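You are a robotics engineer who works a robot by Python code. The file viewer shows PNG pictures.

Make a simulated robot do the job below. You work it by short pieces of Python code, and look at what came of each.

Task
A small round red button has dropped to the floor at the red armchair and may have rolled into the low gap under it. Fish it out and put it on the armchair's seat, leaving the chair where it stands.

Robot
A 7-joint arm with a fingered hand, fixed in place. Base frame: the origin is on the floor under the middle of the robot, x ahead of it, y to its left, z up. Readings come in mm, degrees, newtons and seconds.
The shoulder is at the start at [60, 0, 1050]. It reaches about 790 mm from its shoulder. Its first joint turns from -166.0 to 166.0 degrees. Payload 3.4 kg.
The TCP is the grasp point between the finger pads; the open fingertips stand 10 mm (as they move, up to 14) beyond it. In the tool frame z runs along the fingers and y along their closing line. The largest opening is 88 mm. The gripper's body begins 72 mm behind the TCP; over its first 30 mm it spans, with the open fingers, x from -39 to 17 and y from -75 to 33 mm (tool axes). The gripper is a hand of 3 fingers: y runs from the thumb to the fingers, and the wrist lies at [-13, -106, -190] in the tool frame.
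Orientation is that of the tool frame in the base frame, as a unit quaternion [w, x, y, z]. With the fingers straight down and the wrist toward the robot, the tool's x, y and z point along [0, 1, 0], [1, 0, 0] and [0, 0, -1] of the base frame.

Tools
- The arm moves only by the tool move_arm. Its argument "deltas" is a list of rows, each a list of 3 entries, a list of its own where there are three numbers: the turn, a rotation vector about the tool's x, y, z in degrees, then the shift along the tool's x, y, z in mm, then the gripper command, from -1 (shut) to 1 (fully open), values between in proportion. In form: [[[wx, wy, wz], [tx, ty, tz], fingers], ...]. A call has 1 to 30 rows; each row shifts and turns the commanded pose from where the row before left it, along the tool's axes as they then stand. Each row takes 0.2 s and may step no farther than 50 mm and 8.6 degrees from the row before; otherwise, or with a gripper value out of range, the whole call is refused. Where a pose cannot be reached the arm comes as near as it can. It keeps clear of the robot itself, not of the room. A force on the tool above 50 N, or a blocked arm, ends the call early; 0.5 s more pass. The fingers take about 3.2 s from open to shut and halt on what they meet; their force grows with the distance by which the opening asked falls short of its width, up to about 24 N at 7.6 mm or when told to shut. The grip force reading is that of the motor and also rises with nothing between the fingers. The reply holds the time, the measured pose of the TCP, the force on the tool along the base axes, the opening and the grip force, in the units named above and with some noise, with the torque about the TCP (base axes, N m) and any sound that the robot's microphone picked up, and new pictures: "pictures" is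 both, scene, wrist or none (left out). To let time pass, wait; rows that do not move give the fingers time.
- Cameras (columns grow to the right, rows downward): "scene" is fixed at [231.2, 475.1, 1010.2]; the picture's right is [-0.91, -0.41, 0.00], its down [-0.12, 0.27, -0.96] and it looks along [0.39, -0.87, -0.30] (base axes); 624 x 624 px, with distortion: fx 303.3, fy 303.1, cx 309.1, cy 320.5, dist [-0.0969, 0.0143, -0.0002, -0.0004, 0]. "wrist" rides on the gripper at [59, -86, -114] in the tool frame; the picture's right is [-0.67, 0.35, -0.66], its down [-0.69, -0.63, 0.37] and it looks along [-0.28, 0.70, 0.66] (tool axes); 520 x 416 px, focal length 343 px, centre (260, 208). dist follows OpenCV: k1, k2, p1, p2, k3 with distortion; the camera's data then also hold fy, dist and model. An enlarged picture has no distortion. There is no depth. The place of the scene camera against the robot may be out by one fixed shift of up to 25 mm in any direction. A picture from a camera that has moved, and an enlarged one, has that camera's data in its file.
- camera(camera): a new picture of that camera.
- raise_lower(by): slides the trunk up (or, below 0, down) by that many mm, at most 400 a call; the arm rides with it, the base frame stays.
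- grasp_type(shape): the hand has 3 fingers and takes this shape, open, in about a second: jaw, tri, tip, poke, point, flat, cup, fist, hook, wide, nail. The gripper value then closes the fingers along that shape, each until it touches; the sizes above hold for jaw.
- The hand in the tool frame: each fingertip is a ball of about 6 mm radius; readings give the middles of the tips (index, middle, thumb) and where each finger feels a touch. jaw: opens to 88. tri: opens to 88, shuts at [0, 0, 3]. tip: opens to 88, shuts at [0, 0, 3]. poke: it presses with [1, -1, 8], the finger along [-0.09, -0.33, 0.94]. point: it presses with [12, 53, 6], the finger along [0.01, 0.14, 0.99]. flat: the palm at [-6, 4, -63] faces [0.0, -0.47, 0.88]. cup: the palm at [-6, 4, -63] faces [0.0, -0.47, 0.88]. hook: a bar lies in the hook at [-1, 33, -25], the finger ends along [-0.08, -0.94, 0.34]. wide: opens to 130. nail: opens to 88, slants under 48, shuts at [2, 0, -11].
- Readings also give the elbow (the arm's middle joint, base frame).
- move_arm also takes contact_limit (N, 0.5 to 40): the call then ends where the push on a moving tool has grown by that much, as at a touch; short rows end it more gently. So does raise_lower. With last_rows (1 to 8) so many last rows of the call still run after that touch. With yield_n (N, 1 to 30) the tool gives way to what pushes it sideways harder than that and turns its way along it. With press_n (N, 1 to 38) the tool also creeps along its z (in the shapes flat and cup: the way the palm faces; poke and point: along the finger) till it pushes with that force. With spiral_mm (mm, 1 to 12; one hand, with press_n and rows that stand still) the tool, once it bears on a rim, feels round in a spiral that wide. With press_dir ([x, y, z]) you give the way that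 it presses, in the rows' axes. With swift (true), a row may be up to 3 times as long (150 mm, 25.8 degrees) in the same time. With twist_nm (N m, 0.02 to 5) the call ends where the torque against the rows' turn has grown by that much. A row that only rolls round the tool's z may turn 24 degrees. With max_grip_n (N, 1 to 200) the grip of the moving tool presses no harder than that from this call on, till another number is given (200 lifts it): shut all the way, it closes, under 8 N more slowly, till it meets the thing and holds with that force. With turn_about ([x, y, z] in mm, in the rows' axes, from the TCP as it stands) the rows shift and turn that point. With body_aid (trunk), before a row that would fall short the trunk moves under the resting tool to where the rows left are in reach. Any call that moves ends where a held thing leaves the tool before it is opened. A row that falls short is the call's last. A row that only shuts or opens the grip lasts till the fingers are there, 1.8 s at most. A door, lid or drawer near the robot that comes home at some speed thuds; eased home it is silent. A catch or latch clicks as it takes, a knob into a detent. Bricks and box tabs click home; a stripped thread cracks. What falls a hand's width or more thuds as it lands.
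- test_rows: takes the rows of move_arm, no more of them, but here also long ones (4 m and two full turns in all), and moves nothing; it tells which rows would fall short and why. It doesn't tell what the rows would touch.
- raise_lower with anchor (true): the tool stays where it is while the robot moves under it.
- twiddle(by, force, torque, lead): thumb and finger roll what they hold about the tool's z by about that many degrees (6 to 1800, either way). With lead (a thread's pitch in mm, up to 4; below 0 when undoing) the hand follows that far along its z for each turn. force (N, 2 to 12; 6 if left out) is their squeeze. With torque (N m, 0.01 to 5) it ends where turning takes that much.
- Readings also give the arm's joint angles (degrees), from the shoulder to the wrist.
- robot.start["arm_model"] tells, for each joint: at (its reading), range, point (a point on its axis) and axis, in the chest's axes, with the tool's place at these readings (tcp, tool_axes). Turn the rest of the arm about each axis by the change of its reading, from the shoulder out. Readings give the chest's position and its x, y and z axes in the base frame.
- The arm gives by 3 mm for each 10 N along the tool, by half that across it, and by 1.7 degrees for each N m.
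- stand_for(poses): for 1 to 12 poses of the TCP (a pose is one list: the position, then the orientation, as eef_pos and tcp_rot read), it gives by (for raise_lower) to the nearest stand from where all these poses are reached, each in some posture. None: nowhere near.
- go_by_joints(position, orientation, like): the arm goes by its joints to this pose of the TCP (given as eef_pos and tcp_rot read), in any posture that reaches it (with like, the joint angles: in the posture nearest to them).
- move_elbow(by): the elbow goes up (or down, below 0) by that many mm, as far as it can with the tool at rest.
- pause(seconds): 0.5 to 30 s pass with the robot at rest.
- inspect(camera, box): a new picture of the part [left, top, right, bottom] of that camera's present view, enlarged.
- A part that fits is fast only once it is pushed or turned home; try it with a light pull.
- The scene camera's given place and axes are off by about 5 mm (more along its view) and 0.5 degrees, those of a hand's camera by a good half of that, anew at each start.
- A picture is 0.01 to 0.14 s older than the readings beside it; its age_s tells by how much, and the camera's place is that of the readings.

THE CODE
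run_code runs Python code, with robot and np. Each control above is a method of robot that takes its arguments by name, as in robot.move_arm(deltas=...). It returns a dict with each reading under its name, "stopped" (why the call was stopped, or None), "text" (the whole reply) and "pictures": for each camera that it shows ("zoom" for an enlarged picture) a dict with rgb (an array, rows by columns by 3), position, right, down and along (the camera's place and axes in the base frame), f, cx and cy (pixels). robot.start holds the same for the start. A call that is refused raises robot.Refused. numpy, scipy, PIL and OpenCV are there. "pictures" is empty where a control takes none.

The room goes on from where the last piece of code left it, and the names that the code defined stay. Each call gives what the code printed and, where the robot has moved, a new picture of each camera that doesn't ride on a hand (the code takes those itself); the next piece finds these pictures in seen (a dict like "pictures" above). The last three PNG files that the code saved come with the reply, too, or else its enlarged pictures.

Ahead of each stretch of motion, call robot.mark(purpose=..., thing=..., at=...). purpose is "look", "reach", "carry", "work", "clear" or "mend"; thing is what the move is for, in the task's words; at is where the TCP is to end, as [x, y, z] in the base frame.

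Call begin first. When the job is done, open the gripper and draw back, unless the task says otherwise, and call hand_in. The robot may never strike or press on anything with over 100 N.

Request:
begin()

```text
The code runs in /workdir/runs/start0.
clock: 0.0
eef_pos: [252.0, -243.0, 1100.7]
tcp_rot: [0.0, 0.707, 0.707, 0.0]
ft_force: [-0.1, -0.4, 0.1]
torque: [0.04, -0.02, -0.01]
opening: 87.7
gripper_force: 0.0
shape: jaw
fingertips: [[5.5, 49.3, 1.5], [-9.1, 50.3, 3.3], [0.6, -49.6, 0.8]]
joint angles: [26.1, -21.6, -35.8, 116.2, 21.9, 64.6, -68.5]
elbow: [-12.6, 13.8, 1303.9]
trunk travel left (down, up): [-523.0, 67.0]
chest position: [-0.6, 0.1, 1049.2]
chest axes: [[1.0, 0.0004, 0.0009], [-0.0004, 1.0, -0.0002], [-0.0009, 0.0002, 1.0]]
at 0 s; pictures: scene
```

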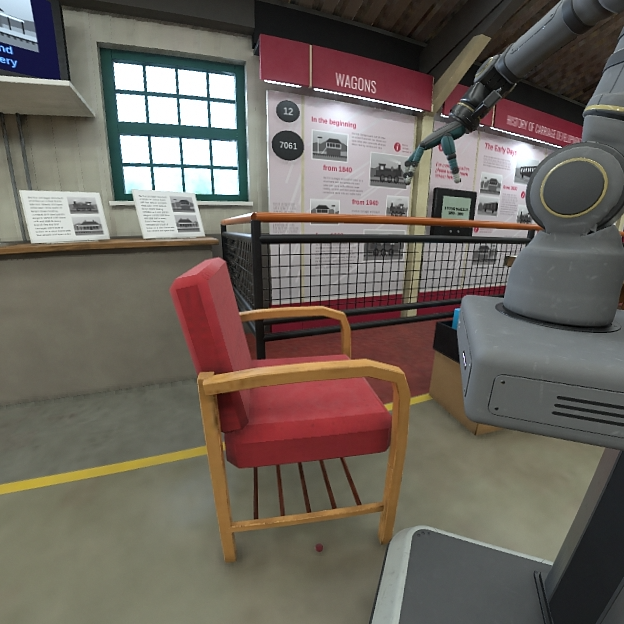

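```python
import json
from PIL import Image
s=robot.start
for k,v in s.items():
    if k not in('pictures','text'): print(k,v)
print({k:{a:b for a,b in p.items() if a!='rgb'} for k,p in s['pictures'].items()})
r=robot.inspect(camera='scene',box=[267,495,371,599]); Image.fromarray(r['pictures']['zoom']['rgb']).save('a.png'); z1=r['pictures']['zoom']
print({a:b for a,b in z1.items() if a!='rgb'},z1['rgb'].shape)
r=robot.inspect(camera='scene',box=[150,240,500,590]); Image.fromarray(r['pictures']['zoom']['rgb']).save('b.png'); z2=r['pictures']['zoom']
r=robot.camera(camera='wrist'); w0=r['pictures']['wrist']; Image.fromarray(w0['rgb']).save('c.png')
print({a:b for a,b in w0.items() if a!='rgb'})
```

```text
stopped None
clock 0.0
eef_pos [252.0, -243.0, 1100.7]
tcp_rot [0.0, 0.707, 0.707, 0.0]
ft_force [-0.1, -0.4, 0.1]
torque [0.04, -0.02, -0.01]
opening 87.7
gripper_force 0.0
shape jaw
fingertips [[5.5, 49.3, 1.5], [-9.1, 50.3, 3.3], [0.6, -49.6, 0.8]]
joint angles [26.1, -21.6, -35.8, 116.2, 21.9, 64.6, -68.5]
elbow [-12.6, 13.8, 1303.9]
trunk travel left (down, up) [-523.0, 67.0]
chest position [-0.6, 0.1, 1049.2]
chest axes [[1.0, 0.0004, 0.0009], [-0.0004, 1.0, -0.0002], [-0.0009, 0.0002, 1.0]]
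arm_model {'at': [26.1, -21.63, -35.81, 116.24, 21.85, 64.63, -68.48], 'range': [[-164.0, 164.0], [-84.0, 118.0], [-147.0, 147.0], [2.0, 147.0], [-164.0, 164.0], [-115.0, 115.0], [-172.0, 172.0]], 'point': [[60.8, -0.2, -153.2], [60.9, -0.3, 0.3], [35.1, 12.4, 72.9], [-10.7, 12.5, 252.6], [37.5, -79.0, 271.5], [147.9, -256.5, 241.2], [190.0, -256.5, 185.2]], 'axis': [[-0.0009, 0.0002, -1.0], [0.4399, 0.898, -0.0002], [-0.3302, 0.1619, 0.9299], [0.8454, 0.489, 0.215], [0.5226, -0.8404, -0.1435], [0.7435, 0.3669, 0.5591], [0.6009, 0.0004, -0.7993]], 'slides': [False, False, False, False, False, False, False], 'tcp': [253.6, -243.7, 51.2], 'tool_axes': [[-0.0002, 1.0, 0.0003], [1.0, 0.0002, -0.0011], [-0.0011, 0.0003, -1.0]]}
{'scene': {'position': array([ 231.2,  475.1, 1010.2]), 'right': array([-0.9121, -0.4099,  0.    ]), 'down': array([-0.121 ,  0.2692, -0.9555]), 'along': array([ 0.3917, -0.8715, -0.2951]), 'f': 303.3, 'cx': 309.1, 'cy': 320.5, 'fy': 303.1, 'dist': array([-0.0969,  0.0143, -0.0002, -0.0004,  0.    ]), 'model': 'radial', 'age_s': 0.083}, 'wrist': {'position': array([ 165.3, -182.8, 1215.4]), 'right': array([ 0.348 , -0.669 ,  0.6567]), 'down': array([-0.6276, -0.6867, -0.3669]), 'along': array([ 0.6964, -0.2844, -0.6588]), 'f': 342.6, 'cx': 260.0, 'cy': 208.0, 'age_s': 0.1}}
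{'position': array([ 231.2,  475.1, 1010.2]), 'right': array([-0.9121, -0.4099,  0.    ]), 'down': array([-0.121 ,  0.2692, -0.9555]), 'along': array([ 0.3917, -0.8715, -0.2951]), 'f': 1515.4, 'cx': 256.7, 'cy': -902.4, 'age_s': 0.083} (624, 624, 3)
{'position': array([ 165.3, -182.8, 1215.4]), 'right': array([ 0.348 , -0.669 ,  0.6567]), 'down': array([-0.6276, -0.6867, -0.3669]), 'along': array([ 0.6964, -0.2844, -0.6588]), 'f': 342.6, 'cx': 260.0, 'cy': 208.0, 'age_s': 0.1}
at 0 s; pictures: a.png, b.png, c.png
```

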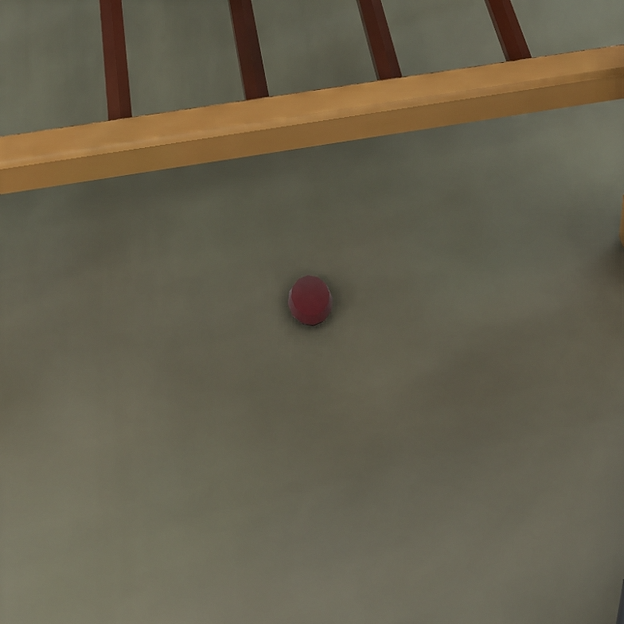

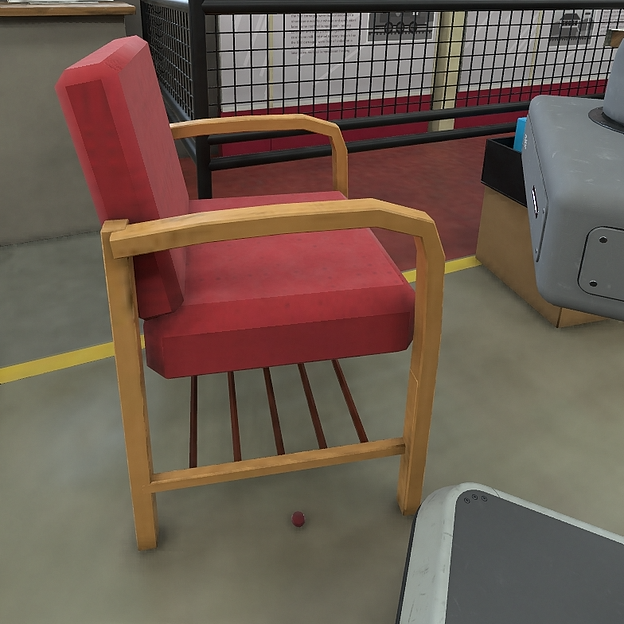

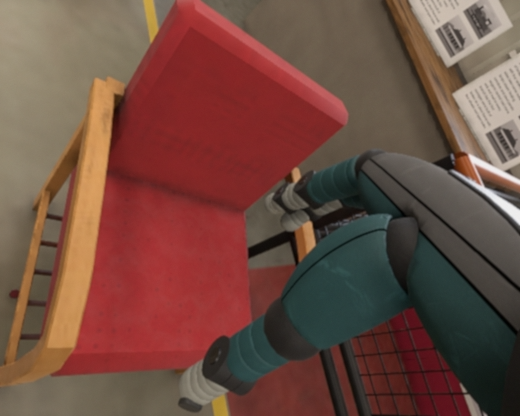

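```python
import cv2
from scipy.spatial.transform import Rotation as Rot
def ray(p,u,v):
    if 'dist' in p:
        K=np.array([[p['f'],0,p['cx']],[0,p['fy'],p['cy']],[0,0,1]])
        x,y=cv2.undistortPoints(np.array([[[u,v]]],float),K,np.array(p['dist']))[0,0]
    else: x,y=(u-p['cx'])/p['f'],(v-p['cy'])/p['f']
    d=p['along']+x*p['right']+y*p['down']; return np.array(p['position']),d/np.linalg.norm(d)
def onz(p,u,v,z=0):
    o,d=ray(p,u,v); return o+d*(z-o[2])/d[2]
def tri(*obs):
    A=np.zeros((3,3));b=np.zeros(3);R=[]
    for p,u,v in obs:
        o,d=ray(p,u,v);M=np.eye(3)-np.outer(d,d);A+=M;b+=M@o;R.append((o,M))
    x=np.linalg.solve(A,b); return x.round(1),[round(np.linalg.norm(M@(x-o)),1) for o,M in R]
def proj(p,X):
    d=np.array(X,float)-p['position'];x=d@p['right']/(d@p['along']);y=d@p['down']/(d@p['along'])
    if 'dist' in p:
        r2=x*x+y*y;k=1+p['dist'][0]*r2+p['dist'][1]*r2*r2;x*=k;y*=k
    return np.array([p['cx']+p['f']*x,p['cy']+p['f']*y])
np.set_printoptions(suppress=True,precision=3)
print('button',onz(z1,310,301,4), onz(z1,288,301,4), onz(z1,332,301,4), onz(z1,310,276,4), onz(z1,310,326,4))
print('legs',onz(z2,148,549),onz(z2,410,516))
print('base corner', onz(z2,465,484,300), onz(z2,465,484,200))
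print(tri((z1,310,301),(w0,13,294)))
r=robot.inspect(camera='wrist',box=[0,160,160,400]); wz=r['pictures']['zoom']; Image.fromarray(wz['rgb']).save('a.png')
r=robot.inspect(camera='scene',box=[200,430,420,600]); z3=r['pictures']['zoom']; Image.fromarray(z3['rgb']).save('b.png')
r=robot.inspect(camera='scene',box=[299,527,339,567]); z4=r['pictures']['zoom']; Image.fromarray(z4['rgb']).save('c.png')
```

```text
button [ 482.81  -166.635    4.   ] [ 495.452 -160.953    4.   ] [ 470.167 -172.317    4.   ] [ 488.565 -180.684    4.   ] [ 477.224 -153.       4.   ]
legs [721.81   -3.779   0.   ] [ 281.669 -266.714    0.   ]
base corner [ 199.55  -126.813  300.   ] [ 195.093 -211.566  200.   ]
(array([ 463.7, -157.3,   15.5]), [np.float64(15.8), np.float64(15.8)])
at 0 s; pictures: a.png, b.png, c.png
```

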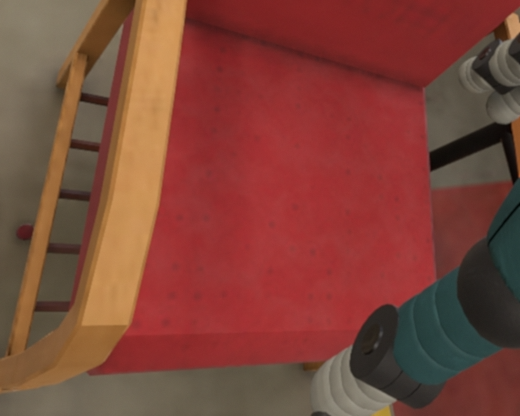

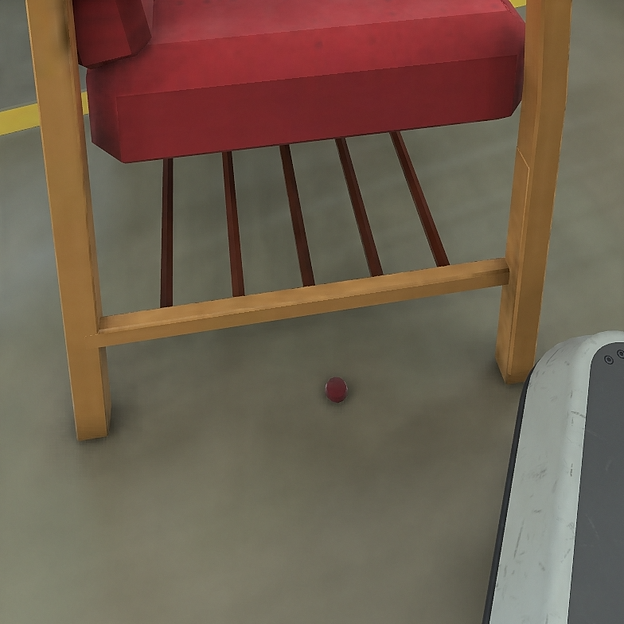

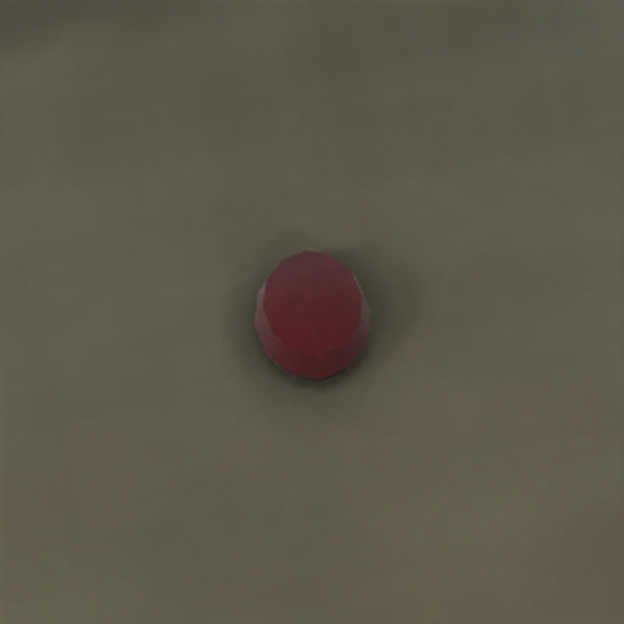

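```python
def zoom(cam,box,name=None):
    p=robot.inspect(camera=cam,box=box)['pictures']['zoom']
    if name: Image.fromarray(p['rgb']).save(name)
    return p
z5=zoom('scene',[195,490,275,570],'a.png')
z6=zoom('scene',[345,480,425,560],'b.png')
wz2=zoom('wrist',[0,180,100,260],'c.png')
print(onz(wz,24,233,5), onz(wz,56,86,0))
```

```text
[ 450.366 -159.99     5.   ] [677.361  -8.879   0.   ]
at 0 s; pictures: a.png, b.png, c.png
```

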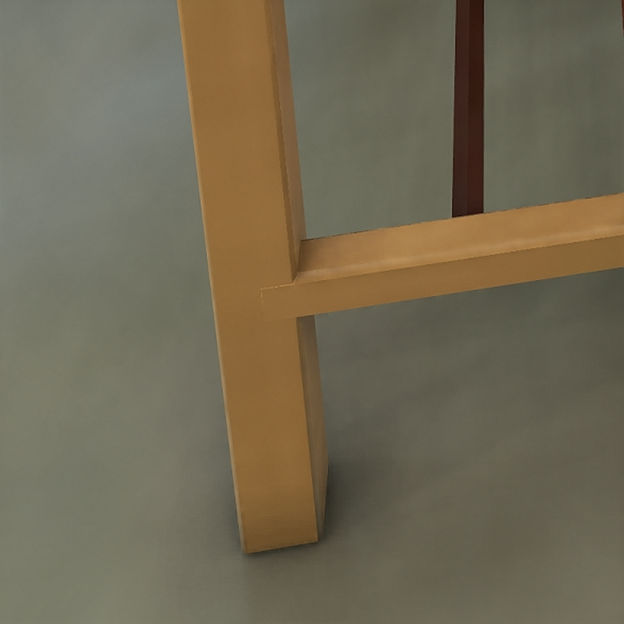

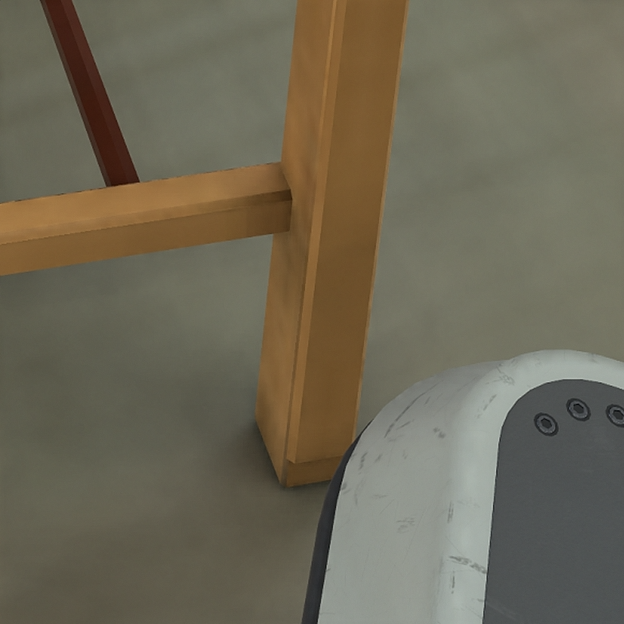

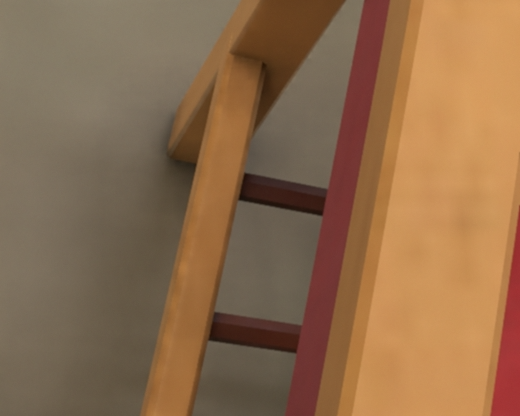

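```python
A=onz(z5,318,542);A0=onz(z5,244,553);A1=onz(z5,328,478);B=onz(z6,282,487);B1=onz(z6,256,420)
print(A,A0,A1,B,B1)
e=(A-B);e/=np.linalg.norm(e);n=np.array([-e[1],e[0],0]);print(e,n,np.degrees(np.arctan2(e[1],e[0])))
def onplane(p,u,v,P,nn):
    o,d=ray(p,u,v);return o+d*((P-o)@nn)/(d@nn)
for nm,p,u,v in [('rail bot rear',z5,297,317),('rail top rear',z5,294,281),('rail bot fr',z6,290,231),('rail top fr',z6,291,195),('arm rear top',z2,110,234),('arm front top',z2,378,208),('arm fr',z2,436,224),('seat bottom',z2,166,378),('seat side top',z2,162,337)]:
    print(nm,onplane(p,u,v,A,n))
print('wrist foot',onz(wz2,168,155,0))
print(tri((z5,318,542),(wz2,168,155)),tri((z5,294,281),(wz2,228,52)))
b=onz(z1,310,301,5);print((b-A)@n,(b-B)@e)
print('button: top face',[onz(z4,*q,9) for q in[(264,300),(362,300),(312,250),(313,353)]],'base',[onz(z4,*q,0) for q in[(254,320),(370,320),(314,381)]])
Aw=onz(wz2,168,155,0);bw=onz(wz,24,233,5);print((bw-Aw)@n)
print('base edge',[onz(z3,*q,z) for q in[(484,622),(524,385),(505,622),(556,622)] for z in (0,100,200,300)])
```

```text
[708.56  -11.744  -0.   ] [736.74   5.92   0.  ] [721.661 -35.925   0.   ] [ 294.399 -261.357    0.   ] [ 312.339 -288.421    0.   ]
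[ 0.856  0.516 -0.   ] [-0.516  0.856  0.   ] 31.077146827994323
rail bot rear [707.292 -12.508 140.968]
rail top rear [706.969 -12.703 162.316]
rail bot fr [ 302.053 -256.744  164.535]
rail top fr [ 303.118 -256.102  186.334]
arm rear top [723.495  -2.743 663.143]
arm front top [ 374.525 -213.065  681.971]
arm fr [ 290.385 -263.776  648.131]
seat bottom [670.039 -34.96  392.351]
seat side top [670.594 -34.626 474.117]
wrist foot [676.888  -9.351   0.   ]
(array([690.7,  -8.1,   4.2]), [np.float64(14.4), np.float64(14.4)]) (array([688.1,  -7.6, 167.1]), [np.float64(14.2), np.float64(14.2)])
-15.454308754664897 210.37822538296808
button: top face [array([ 493.496, -162.292,    9.   ]), array([ 471.81 , -172.038,    9.   ]), array([ 487.307, -177.891,    9.   ]), array([ 478.068, -155.96 ,    9.   ])] base [array([ 496.267, -162.747,    0.   ]), array([ 470.486, -174.333,    0.   ]), array([ 477.669, -155.868,    0.   ])]
-12.089810545670394
base edge [array([271.843, -30.185,   0.   ]), array([267.82 ,  19.834, 100.   ]), array([263.797,  69.852, 200.   ]), array([259.774, 119.87 , 300.   ]), array([ 273.46 , -270.042,    0.   ]), array([ 269.277, -196.28 ,  100.   ]), array([ 265.093, -122.518,  200.   ]), array([260.91 , -48.756, 300.   ]), array([253.261, -38.536,   0.   ]), array([251.077,  12.309, 100.   ]), array([248.893,  63.154, 200.   ]), array([246.709, 113.999, 300.   ]), array([208.131, -58.817,   0.   ]), array([210.415,  -5.964, 100.   ]), array([212.698,  46.888, 200.   ]), array([214.982,  99.741, 300.   ])]
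at 0 s; pictures: none, as the robot has not moved
```

```python
zh=zoom('scene',[390,30,560,200])
T0=np.array(s['eef_pos']);R0=Rot.from_quat(np.roll(s['tcp_rot'],-1)).as_matrix()
im=zh['rgb'].copy()
for t in s['fingertips']+[[-13,-106,-190],[59,-86,-114],[0,0,0]]:
    q=proj(zh,T0+R0@np.array(t));print(t,q);cv2.circle(im,tuple(int(round(a)) for a in q),3,(255,255,0),-1)
Image.fromarray(im).resize((1248,1248),Image.LANCZOS).save('a.png')
zb=zoom('scene',[324,0,624,300],'b.png')
zc=zoom('scene',[324,290,624,624],'c.png')
```

```text
[5.5, 49.3, 1.5] [ 89.774 578.311]
[-9.1, 50.3, 3.3] [ 89.868 583.72 ]
[0.6, -49.6, 0.8] [246.2   569.481]
[-13, -106, -190] [403.056 215.872]
[59, -86, -114] [359.624 325.673]
[0, 0, 0] [165.796 572.816]
at 0 s; pictures: a.png, b.png, c.png
```

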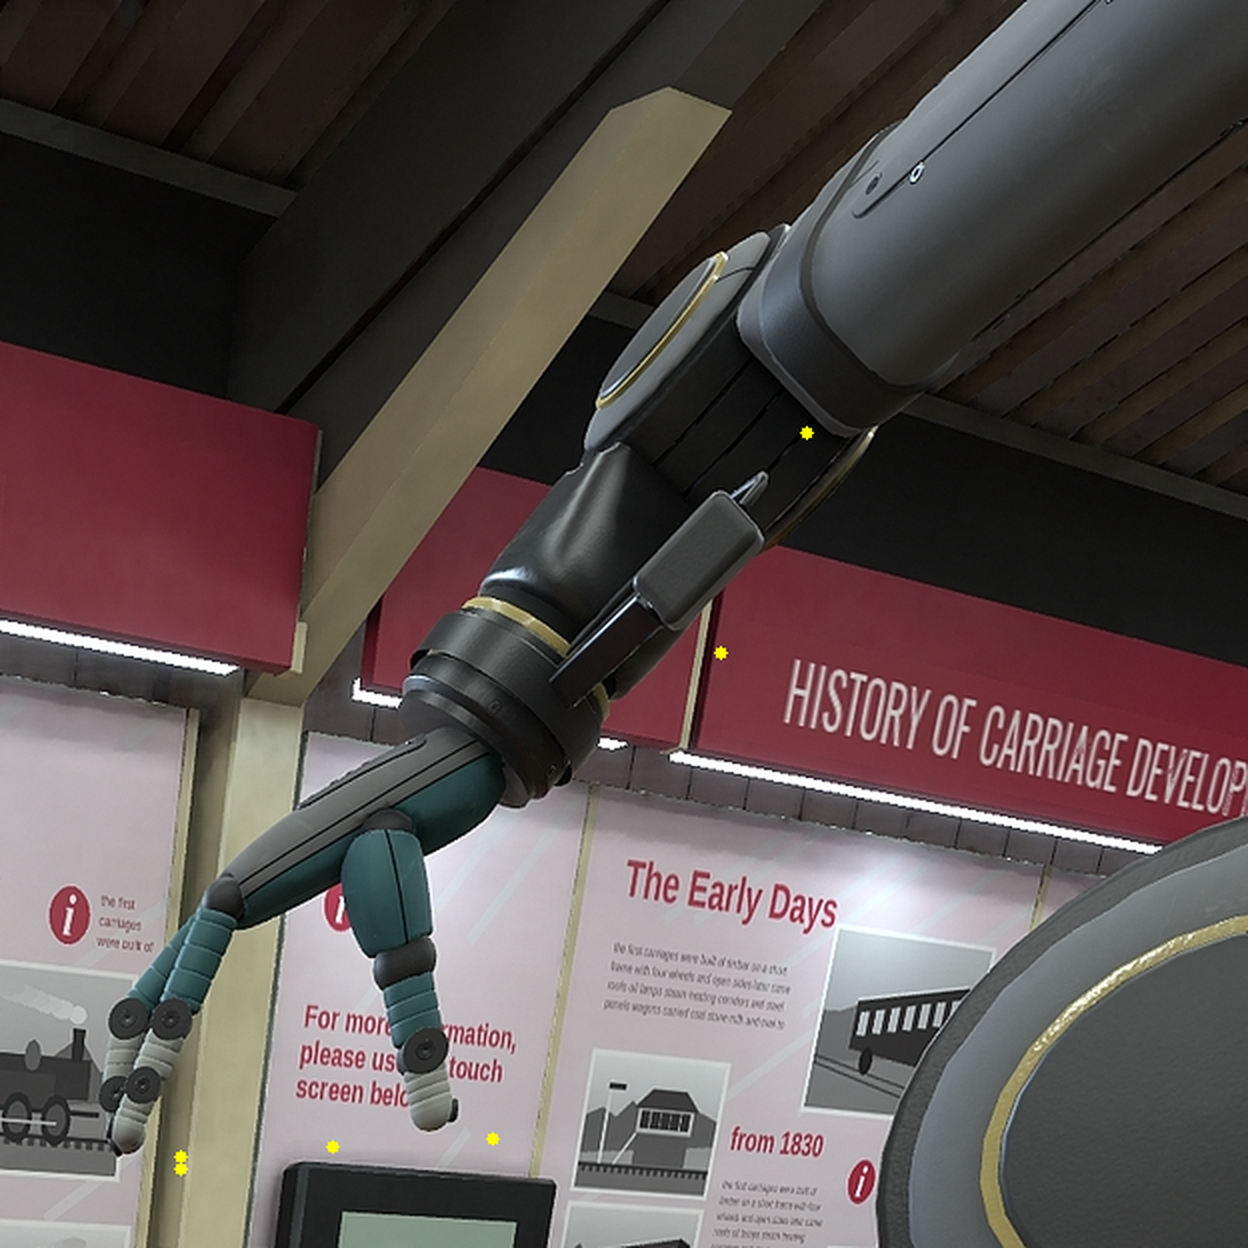

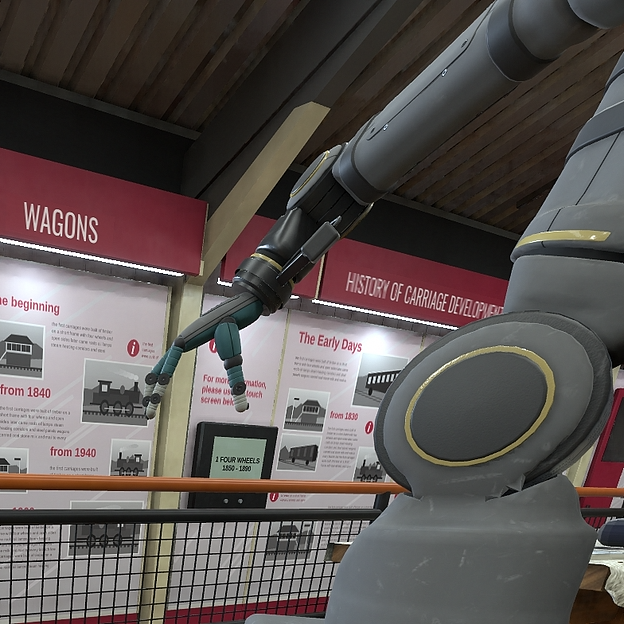

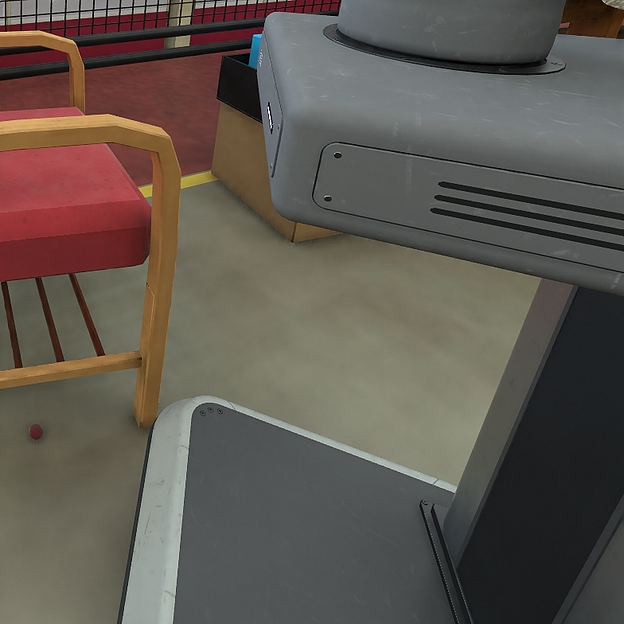

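```python
SH=np.array([-22,2,-4.])
def fix(p):
    q=dict(p);q['position']=p['position']+SH;return q
zhf=fix(zh)
for nm,u,v,x in [('thumb',431,1110,0),('index',125,1133,5),('knuckle',208,885,0),('back1',300,805,0),('back2',410,740,0),('flange',403,690,-13),('fl2',415,650,-13),('fl3',445,612,-13),('w1',490,570,-13),('w2',555,482,-13),('w3',590,420,-13),('w4',620,340,-13),('w5',720,245,-13),('under',605,720,-13),('under2',530,805,-13),('cam',760,545,59),('cam2',765,475,59),('cam3',672,628,59)]:
    X=onplane(zhf,u/2,v/2,T0+R0@np.array([x,0,0]),R0[:,0]);print(nm,(R0.T@(X-T0)).round(0))
z2f=fix(z2)
print('foot',tri((fix(z5),318,542),(wz2,168,155)),'rail',tri((fix(z5),294,281),(wz2,228,52)),'btn',tri((fix(z1),310,301),(wz,24,233)))
print('arm front outer',tri((z2f,378,208),(wz,80,325)),'inner',tri((z2f,371,198),(wz,128,326)))
print('seat far rear',tri((z2f,190,200),(wz,425,88)))
print('back top far',tri((z2f,140,38),(w0,346,120)),'near',tri((z2f,100,75),(w0,196,2)))
print('seat far front',tri((z2f,338,192),(wz,436,330)))
am=s['arm_model']
def fk(q,chest=(0,0,1049.2)):
    R=np.eye(3);t=np.zeros(3);pts=[]
    for i in range(7):
        p=np.array(am['point'][i]);a=np.array(am['axis'][i]);a=a/np.linalg.norm(a)
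        pts.append(R@p+t)
        Ri=Rot.from_rotvec(a*np.radians(q[i]-am['at'][i])).as_matrix()
        t=t+R@(p-Ri@p);R=R@Ri
    c=np.array(chest)
    return R@np.array(am['tcp'])+t+c,R@np.array(am['tool_axes']).T,np.array(pts)+c
print(fk(s['joint angles']))
def Rdown(yaw,tilt=0):
    a=np.radians(yaw);y=np.array([np.cos(a),np.sin(a),0]);z=np.array([0,0,-1.]);R=np.c_[np.cross(y,z),y,z]
    return R@Rot.from_rotvec([-np.radians(tilt),0,0]).as_matrix()
def quat(R): return [float(a) for a in np.roll(Rot.from_matrix(R).as_quat(),1)]
for yaw in(0,-20,-40,-59,-75):
    print(yaw,robot.stand_for(poses=[[458,-160,5]+quat(Rdown(yaw))])['text'])
```

```text
thumb [  0. -52.  -6.]
index [ 5. 47. -4.]
knuckle [  0.  28. -81.]
back1 [   0.    1. -102.]
back2 [   0.  -31. -117.]
flange [ -13.  -26. -135.]
fl2 [ -13.  -28. -146.]
fl3 [ -13.  -36. -155.]
w1 [ -13.  -47. -165.]
w2 [ -13.  -63. -186.]
w3 [ -13.  -70. -200.]
w4 [ -13.  -75. -220.]
w5 [ -13.  -98. -238.]
under [ -13.  -87. -119.]
under2 [-13. -69. -97.]
cam [  59. -114. -135.]
cam2 [  59. -112. -151.]
cam3 [  59.  -96. -118.]
foot (array([681.8,  -8.5,  -2.4]), [np.float64(3.6), np.float64(3.6)]) rail (array([679.2,  -8.4, 161.3]), [np.float64(3.6), np.float64(3.6)]) btn (array([ 454.6, -159.9,    6.5]), [np.float64(4.5), np.float64(4.5)])
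arm front outer (array([ 313.8, -245.1,  657. ]), [np.float64(45.6), np.float64(45.6)]) inner (array([ 332.2, -274.4,  658.1]), [np.float64(46.4), np.float64(46.4)])
seat far rear (array([ 883.7, -458.8,  486.2]), [np.float64(2.8), np.float64(2.8)])
back top far (array([ 955.7, -410. ,  890.4]), [np.float64(9.0), np.float64(9.0)]) near (array([731.3, -41.4, 893.2]), [np.float64(6.8), np.float64(6.8)])
seat far front (array([ 553.1, -676.3,  479.1]), [np.float64(7.1), np.float64(7.1)])
(array([ 253.873, -243.878, 1100.599]), array([[-0.,  1., -0.],
       [ 1.,  0., -0.],
       [-0., -0., -1.]]), array([[  60.8  ,   -0.2  ,  896.   ],
       [  60.9  ,   -0.3  , 1049.5  ],
       [  35.134,   12.383, 1122.115],
       [ -10.576,   12.445, 1301.838],
       [  37.628,  -79.047, 1320.768],
       [ 148.025, -256.558, 1290.525],
       [ 190.168, -256.595, 1234.558]]))
0 by: -500.0
-20 by: -500.0
-40 by: -500.0
-59 by: -500.0
-75 by: -500.0
at 0 s; pictures: scene
```

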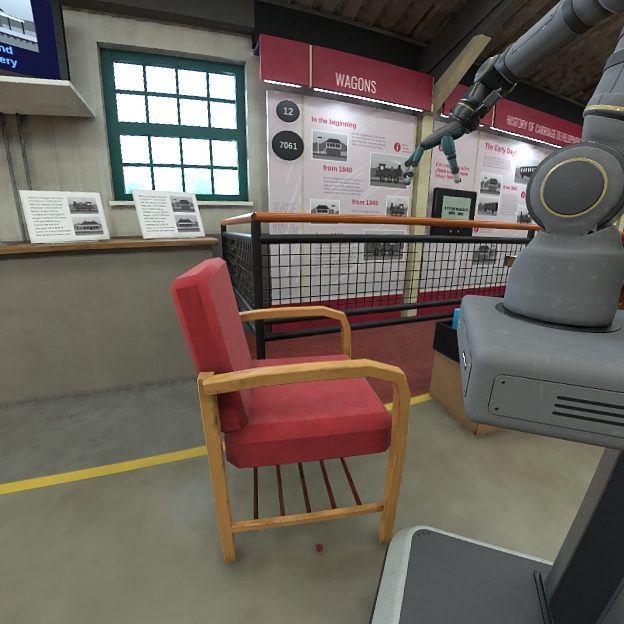

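```python
from scipy.optimize import least_squares
lo,hi=np.array(am['range']).T
def ik(P,R,q0,cz,qpref=None,w=0.02):
    qpref=np.array(q0 if qpref is None else qpref,float)
    def f(q):
        p,r,_=fk(q,(0,0,cz));return np.r_[p-P,300*Rot.from_matrix(r@R.T).as_rotvec(),w*(q-qpref)]
    o=least_squares(f,np.clip(q0,lo+1,hi-1),bounds=(lo,hi));return o.x,np.linalg.norm(o.fun[:6])
AA=np.array([681,-8.5,0]);BT=np.array([455,-160,0.])
def side(X): return (np.array(X)-AA)@n
for q0 in([13,95,0,70,60,-40,-60],[13,95,0,70,-60,40,0],[13,95,0,70,120,40,-68],[13,95,0,70,-120,40,68]):
    q,err=ik(BT+[0,0,3],Rdown(-59),q0,530);_,_,pts=fk(q,(0,0,530));print(q.round(0),round(err,2),pts[3].round(0),side(pts).round(0))
    P=BT+130*n+[0,0,640]
    q2,err=ik(P,Rdown(-59),q,1049);_,_,pts=fk(q2);print('   pre',q2.round(0),round(err,2),pts[3].round(0),side(pts).round(0))
```

```text
[ 26.  92.  14.  82.  49. -41. -23.] 0.01 [ 297. -109.  489.] [327. 327. 261. 113.  86.  93.  51.]
   pre [ 23.  68.  25. 121.  56. -59. -12.] 0.01 [ 300.  -85. 1117.] [327. 327. 269. 131. 145. 223. 181.]
[-22. 101. -35.  82.  26.  -7.  62.] 0.02 [301.  73. 453.] [327. 327. 314. 266. 209.  93.  51.]
   pre [-50.  74. -34. 121.  32.  -9.  65.] 0.01 [ 243.  184. 1093.] [327. 327. 351. 391. 338. 223. 181.]
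[-29. 107. -42.  82. 152.   7. -53.] 0.02 [284.  97. 431.] [327. 327. 324. 295. 232.  93.  51.]
   pre [-58.  80. -40. 121. 155.   8. -51.] 0.01 [ 218.  209. 1068.] [327. 327. 362. 425. 363. 223. 181.]
[  40.   96.   27.   82. -138.   50.  145.] 0.02 [ 267. -151.  470.] [327. 327. 254.  91.  69.  93.  51.]
   pre [  40.   78.   38.  121. -132.   72.  157.] 0.01 [ 275. -150. 1077.] [327. 327. 255.  88. 113. 223. 181.]
at 0 s; pictures: none, as the robot has not moved
```

```python
W=np.array([1,0.001,0.001,0.001,0.001,0.001,0.001])
for j1 in(-10,0,10,20):
    q,err=ik(BT+[0,0,3],Rdown(-59),[j1,92,0,82,49,-35,0],530,w=W);_,_,pts=fk(q,(0,0,530));print(q.round(0),round(err,2),pts[3].round(0),side(pts).round(0))
    P=BT+130*n+[0,0,640]
    q2,err=ik(P,Rdown(-59),q,1049,w=W);_,_,pts=fk(q2);print('   pre',q2.round(0),round(err,2),pts[3].round(0),side(pts).round(0))
P1=BT+130*n+[0,0,640]
q1,_=ik(P1,Rdown(-59),[2,68,0,121,56,-45,0],1049,w=W)
for t in np.linspace(0,1,11):
    q=np.array(s['joint angles'])*(1-t)+q1*t;p,R,pts=fk(q);print(round(t,1),p.round(0),R[:,2].round(2),side(p).round(0),round(np.linalg.norm(np.cross(p-T0,(P1-T0)/np.linalg.norm(P1-T0)))))
def pose(r): return np.array(r['eef_pos'],float),Rot.from_quat(np.roll(r['tcp_rot'],-1)).as_matrix()
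def rows_from(P,R,path):
    rows=[]
    for p,r,g in path:
        rows.append([[float(a) for a in np.degrees(Rot.from_matrix(R.T@r).as_rotvec())],[float(a) for a in R.T@(p-P)],float(g)]);P,R=p,r
    return rows
def bez(pts,t):
    pts=[np.array(p,float) for p in pts]
    while len(pts)>1: pts=[a*(1-t)+b*t for a,b in zip(pts,pts[1:])]
    return pts[0]
def ease(N): 
    t=np.arange(1,N+1)/N; return 0.5*t+0.5*(3*t*t-2*t**3)
path=[(bez([T0,[480,-180,950],P1],t),Rdown(-59*t),1) for t in ease(20)]
print(robot.test_rows(deltas=rows_from(T0,R0,path))['text'])
q=np.array(s['joint angles'])
for p,r,g in path:
    q,err=ik(p,r,q,1049);print(q.round(0),round(err,1),fk(q)[2][3].round(0))
```

```text
[-10.  95. -23.  82.  55. -15.  18.] 0.0 [316.  31. 477.] [327. 327. 299. 222. 174.  93.  51.]
   pre [-10.  62.  -2. 121.  64. -37.   6.] 0.0 [ 303.   41. 1142.] [327. 327. 302. 238. 224. 223. 181.]
[  0.  91. -13.  82.  58. -23.   3.] 0.0 [320.  -8. 490.] [327. 327. 287. 187. 145.  93.  51.]
   pre [ -0.  62.   6. 121.  62. -44.   0.] 0.0 [ 307.    4. 1141.] [327. 327. 291. 203. 199. 223. 181.]
[ 10.  90.  -3.  82.  56. -30.  -8.] 0.0 [317. -47. 495.] [327. 327. 276. 155. 120.  93.  51.]
   pre [ 10.  64.  15. 121.  60. -50.  -5.] 0.0 [ 307.  -35. 1134.] [327. 327. 281. 170. 174. 223. 181.]
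[ 20.  90.   7.  82.  52. -37. -17.] 0.0 [307. -85. 494.] [327. 327. 266. 127.  98.  93.  51.]
   pre [ 20.  67.  23. 121.  57. -57. -10.] 0.0 [ 302.  -74. 1122.] [327. 327. 271. 139. 151. 223. 181.]
0.0 [ 254. -244. 1101.] [-0. -0. -1.] 19.0 2
0.1 [ 314. -247. 1069.] [-0.02  0.01 -1.  ] -14.0 54
0.2 [ 368. -240. 1030.] [-0.02  0.03 -1.  ] -37.0 98
0.3 [ 414. -226.  984.] [-0.02  0.06 -1.  ] -48.0 129
0.4 [ 449. -206.  932.] [-0.02  0.08 -1.  ] -49.0 149
0.5 [ 472. -180.  878.] [-0.01  0.09 -1.  ] -39.0 155
0.6 [ 481. -152.  823.] [-0.01  0.1  -0.99] -20.0 147
0.7 [ 477. -123.  769.] [-0.    0.1  -0.99] 7.0 126
0.8 [459. -95. 719.] [ 0.    0.08 -1.  ] 40.0 93
0.9 [429. -70. 675.] [ 0.    0.05 -1.  ] 78.0 50
1.0 [388. -49. 640.] [ 0.  0. -1.] 117.0 0
every row is in reach
fingertips at the last pose, as now bent (base frame): [[418.0, -88.0, 638.0], [406.0, -96.0, 637.0], [363.0, -6.0, 639.0]]
[ 26. -22. -34. 118.  22.  61. -66.] 0.0 [ -10.   13. 1302.]
[ 26. -21. -31. 121.  22.  57. -63.] 0.0 [  -7.   13. 1303.]
[ 26. -20. -29. 123.  22.  52. -59.] 0.0 [  -2.   12. 1304.]
[ 25. -19. -26. 126.  23.  46. -55.] 0.0 [   4.   10. 1306.]
[ 25. -17. -23. 128.  23.  40. -51.] 0.0 [  12.    8. 1307.]
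[ 24. -15. -20. 131.  23.  33. -46.] 0.0 [  23.    4. 1309.]
[ 24. -12. -16. 133.  23.  26. -40.] 0.0 [  36.    0. 1311.]
[ 24.  -9. -12. 135.  21.  19. -32.] 0.0 [  53.   -4. 1312.]
[ 25.  -4.  -6. 136.  15.  11. -20.] 0.0 [  72.  -10. 1312.]
[ 19.   1.  -8. 138. -17.   5.  20.] 0.1 [  94.  -17. 1309.]
[-28.  10. -51. 138.  -9.  -1.  22.] 0.1 [ 132.    7. 1302.]
[-30.  19. -49. 138.  -3.  -6.  27.] 0.0 [ 167.   30. 1288.]
[-31.  28. -46. 137.   3.  -9.  31.] 0.0 [ 196.   53. 1268.]
[-33.  36. -43. 136.  10. -12.  36.] 0.0 [ 219.   76. 1245.]
[-35.  44. -40. 134.  16. -13.  40.] 0.0 [ 237.   97. 1219.]
[-38.  51. -37. 132.  22. -14.  44.] 0.0 [ 248.  117. 1192.]
[-40.  58. -35. 129.  28. -14.  47.] 0.0 [ 254.  135. 1165.]
[-42.  63. -34. 126.  33. -13.  50.] 0.0 [ 255.  151. 1140.]
[-45.  68. -33. 124.  38. -11.  52.] 0.0 [ 253.  165. 1118.]
[-47.  73. -32. 121.  42. -10.  54.] 0.0 [ 249.  176. 1099.]
at 0 s; pictures: scene
```

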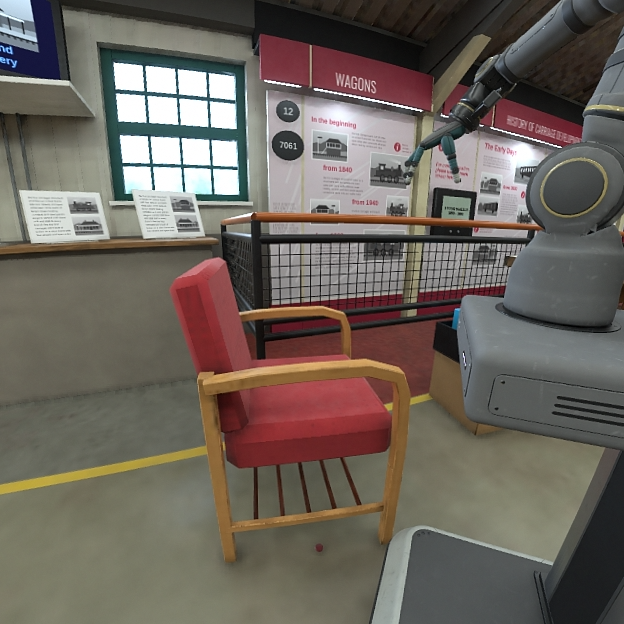

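```python
P1=BT+145*n+[0,0,700]
q1,_=ik(P1,Rdown(-59),[-3,68,0,121,56,-45,0],1049,w=W);print(q1)
for t in np.linspace(.6,1,5):
    q=np.array(s['joint angles'])*(1-t)+q1*t;p,R,pts=fk(q);print(round(t,1),p.round(0),side(p).round(0))
robot.mark(purpose='reach',thing='red button',at=[float(a) for a in P1])
r=robot.go_by_joints(position=[float(a) for a in P1],orientation=quat(Rdown(-59)),like=[float(a) for a in q1]);print(r['text'])
w1=robot.camera(camera='wrist')['pictures']['wrist'];Image.fromarray(w1['rgb']).resize((1040,832),Image.LANCZOS).save('a.png')
```

```text
[ -3.     47.946   6.935 130.775  70.557 -41.288  -5.116]
0.6 [ 474. -121.  857.] 10.0
0.7 [468. -94. 810.] 37.0
0.8 [449. -70. 767.] 67.0
0.9 [419. -50. 729.] 100.0
1.0 [380. -36. 700.] 132.0
clock: 2.8
eef_pos: [380.4, -35.7, 700.2]
tcp_rot: [0.001, 0.963, 0.268, 0.002]
ft_force: [0.0, 1.0, 0.1]
torque: [-0.01, 0.0, -0.05]
opening: 88.0
gripper_force: 0.1
shape: jaw
fingertips: [[5.5, 49.3, 1.5], [-9.1, 50.3, 3.3], [0.6, -49.6, 0.8]]
joint angles: [-2.0, 48.0, 7.7, 130.8, 70.1, -41.8, -5.3]
elbow: [273.3, 13.5, 1198.9]
trunk travel left (down, up): [-523.0, 67.0]
chest position: [-0.5, 1.3, 1049.5]
chest axes: [[1.0, 0.0, 0.0002], [0.0, 1.0, -0.0006], [-0.0002, 0.0006, 1.0]]
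at 3 s; pictures: scene, a.png
```

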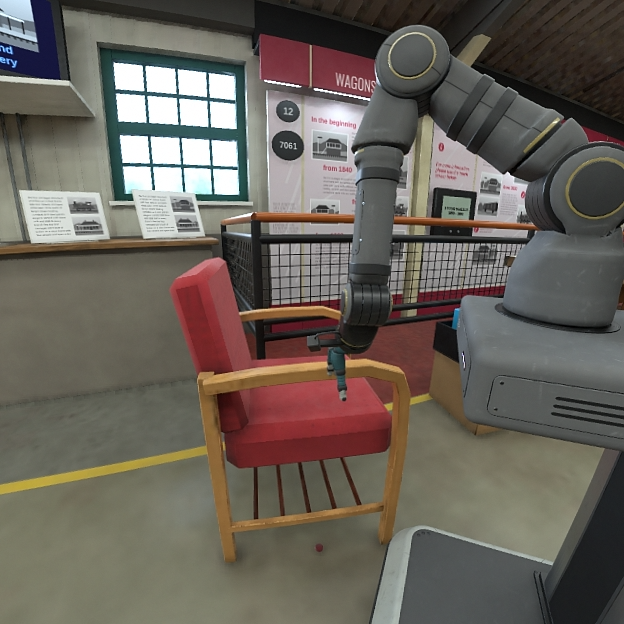

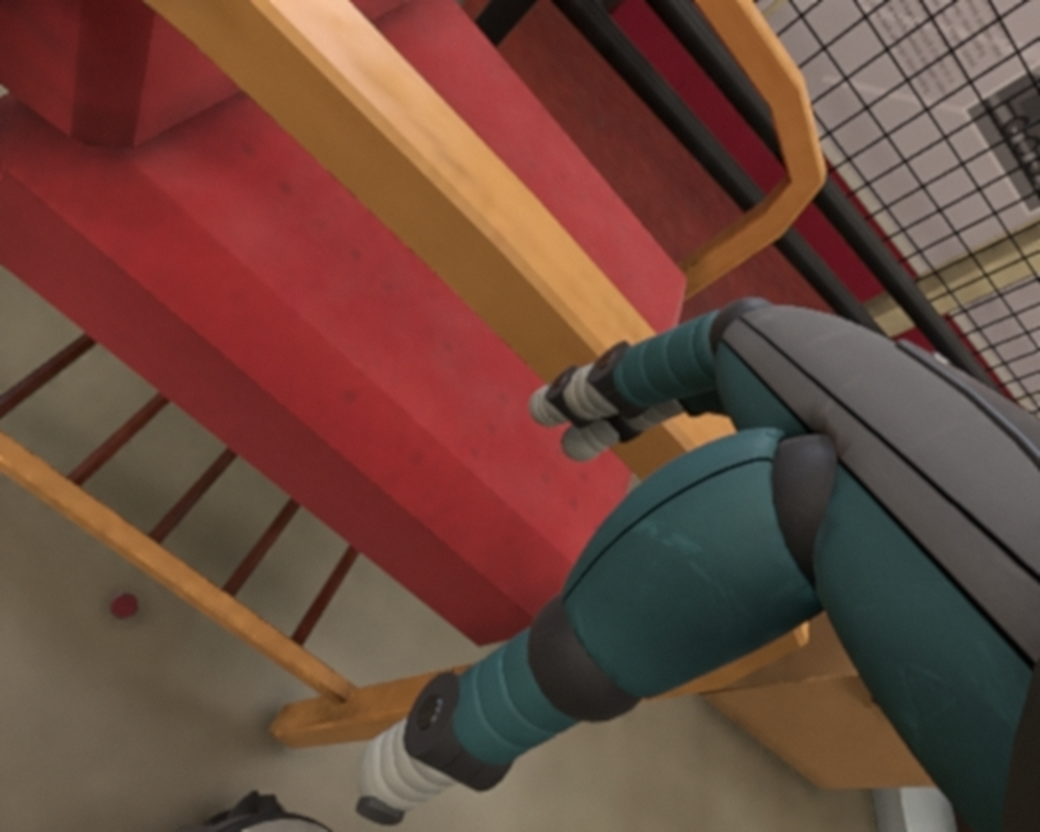

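```python
print(onz(w1,62,303,6), side(onz(w1,0,235,150)), side(onz(w1,165,350,150)), side(onz(w1,200,120,640)))
robot.mark(purpose='reach',thing='red button',at=[380,-36,185])
r=robot.raise_lower(by=-400);print(r['text'])
w2=robot.camera(camera='wrist')['pictures']['wrist'];Image.fromarray(w2['rgb']).resize((1040,832),Image.LANCZOS).save('a.png')
```

```text
[ 450.241 -156.615    6.   ] 5.219133460541062 -6.902756115180119 15.302879590975513
clock: 8.1
eef_pos: [379.8, -36.7, 299.8]
tcp_rot: [0.001, 0.963, 0.268, 0.003]
ft_force: [0.2, -0.7, 0.4]
torque: [-0.01, 0.01, 0.02]
opening: 88.0
gripper_force: 0.1
shape: jaw
fingertips: [[5.5, 49.3, 1.5], [-9.1, 50.3, 3.3], [0.6, -49.6, 0.8]]
joint angles: [-2.0, 48.0, 7.6, 130.8, 70.0, -41.7, -5.2]
elbow: [274.9, 12.6, 799.8]
trunk travel left (down, up): [-123.0, 467.0]
chest position: [0.6, 0.3, 649.3]
chest axes: [[1.0, 0.0, 0.0002], [0.0, 1.0, -0.0006], [-0.0002, 0.0006, 1.0]]
at 8 s; pictures: scene, a.png
```

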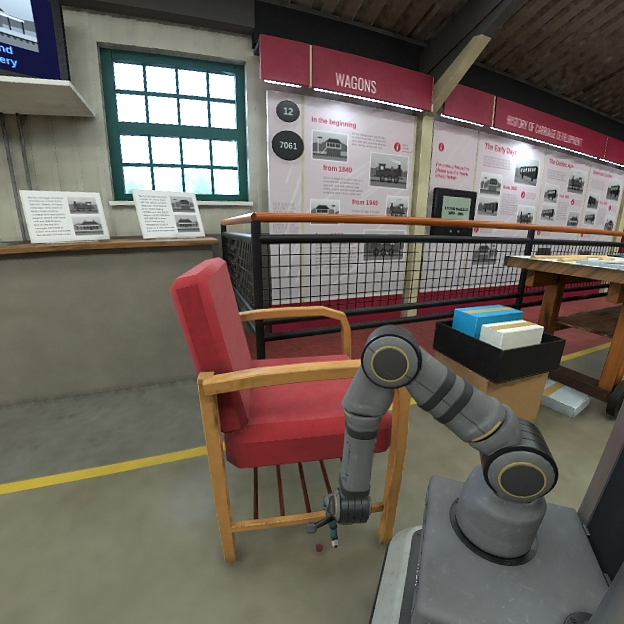

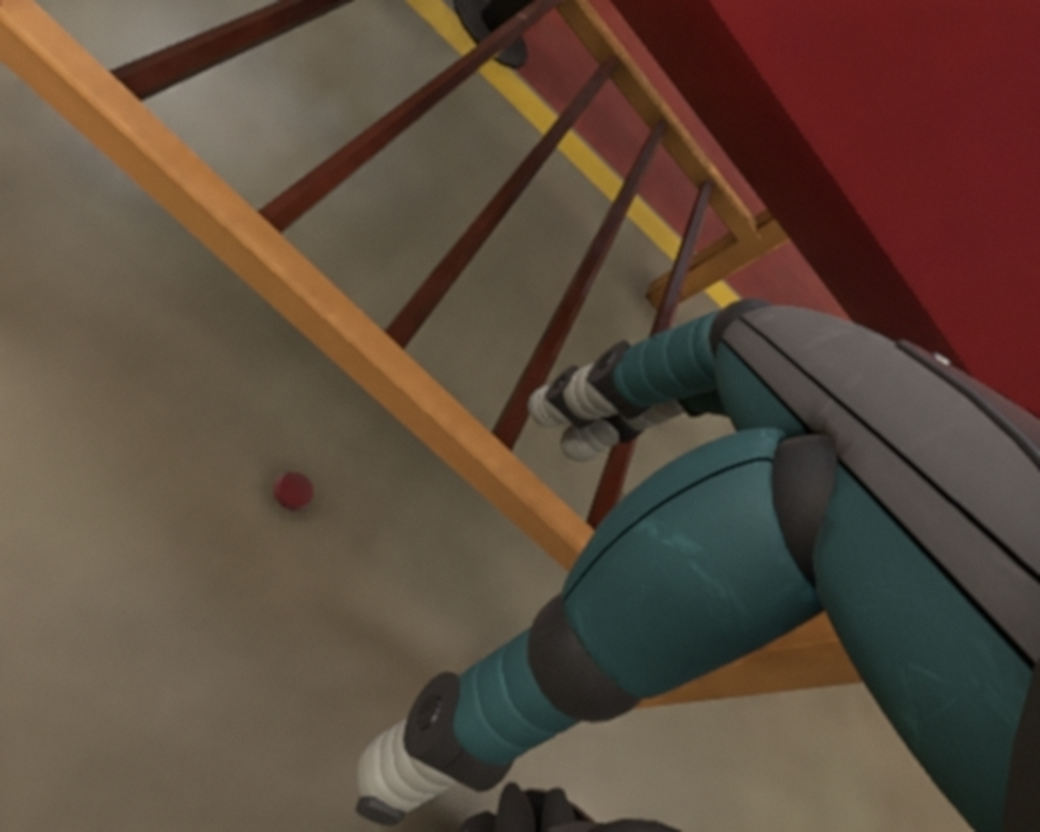

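```python
w2z=zoom('wrist',[107,213,187,277])
r=robot.raise_lower(by=-110)
r=robot.grasp_type(shape='nail');print(r['text'])
w3=robot.camera(camera='wrist')['pictures']['wrist'];Image.fromarray(w3['rgb']).resize((1040,832),Image.LANCZOS).save('a.png')
b=onz(w2,147,245.5,6);print(b)
u,v=proj(w3,b);w3z=zoom('wrist',[int(u-40),int(v-32),int(u+40),int(v+32)],'b.png')
Image.fromarray(w2z['rgb']).save('c.png')
```

```text
clock: 11.0
eef_pos: [379.8, -36.1, 191.4]
tcp_rot: [0.001, 0.963, 0.268, 0.002]
ft_force: [0.5, -0.3, 0.4]
torque: [0.03, 0.02, -0.01]
opening: 88.1
gripper_force: 0.1
shape: nail
fingertips: [[0.2, 48.6, 1.2], [-7.5, -3.2, -38.5], [0.6, -49.6, 0.8]]
joint angles: [-2.2, 48.0, 7.6, 130.7, 70.2, -41.7, -5.3]
elbow: [277.2, 11.8, 685.3]
trunk travel left (down, up): [-13.0, 577.0]
chest position: [-0.6, -0.1, 539.3]
chest axes: [[1.0, 0.0, 0.0002], [0.0, 1.0, -0.0006], [-0.0002, 0.0006, 1.0]]
[ 449.514 -158.23     6.   ]
at 11 s; pictures: scene, a.png, b.png, c.png
```

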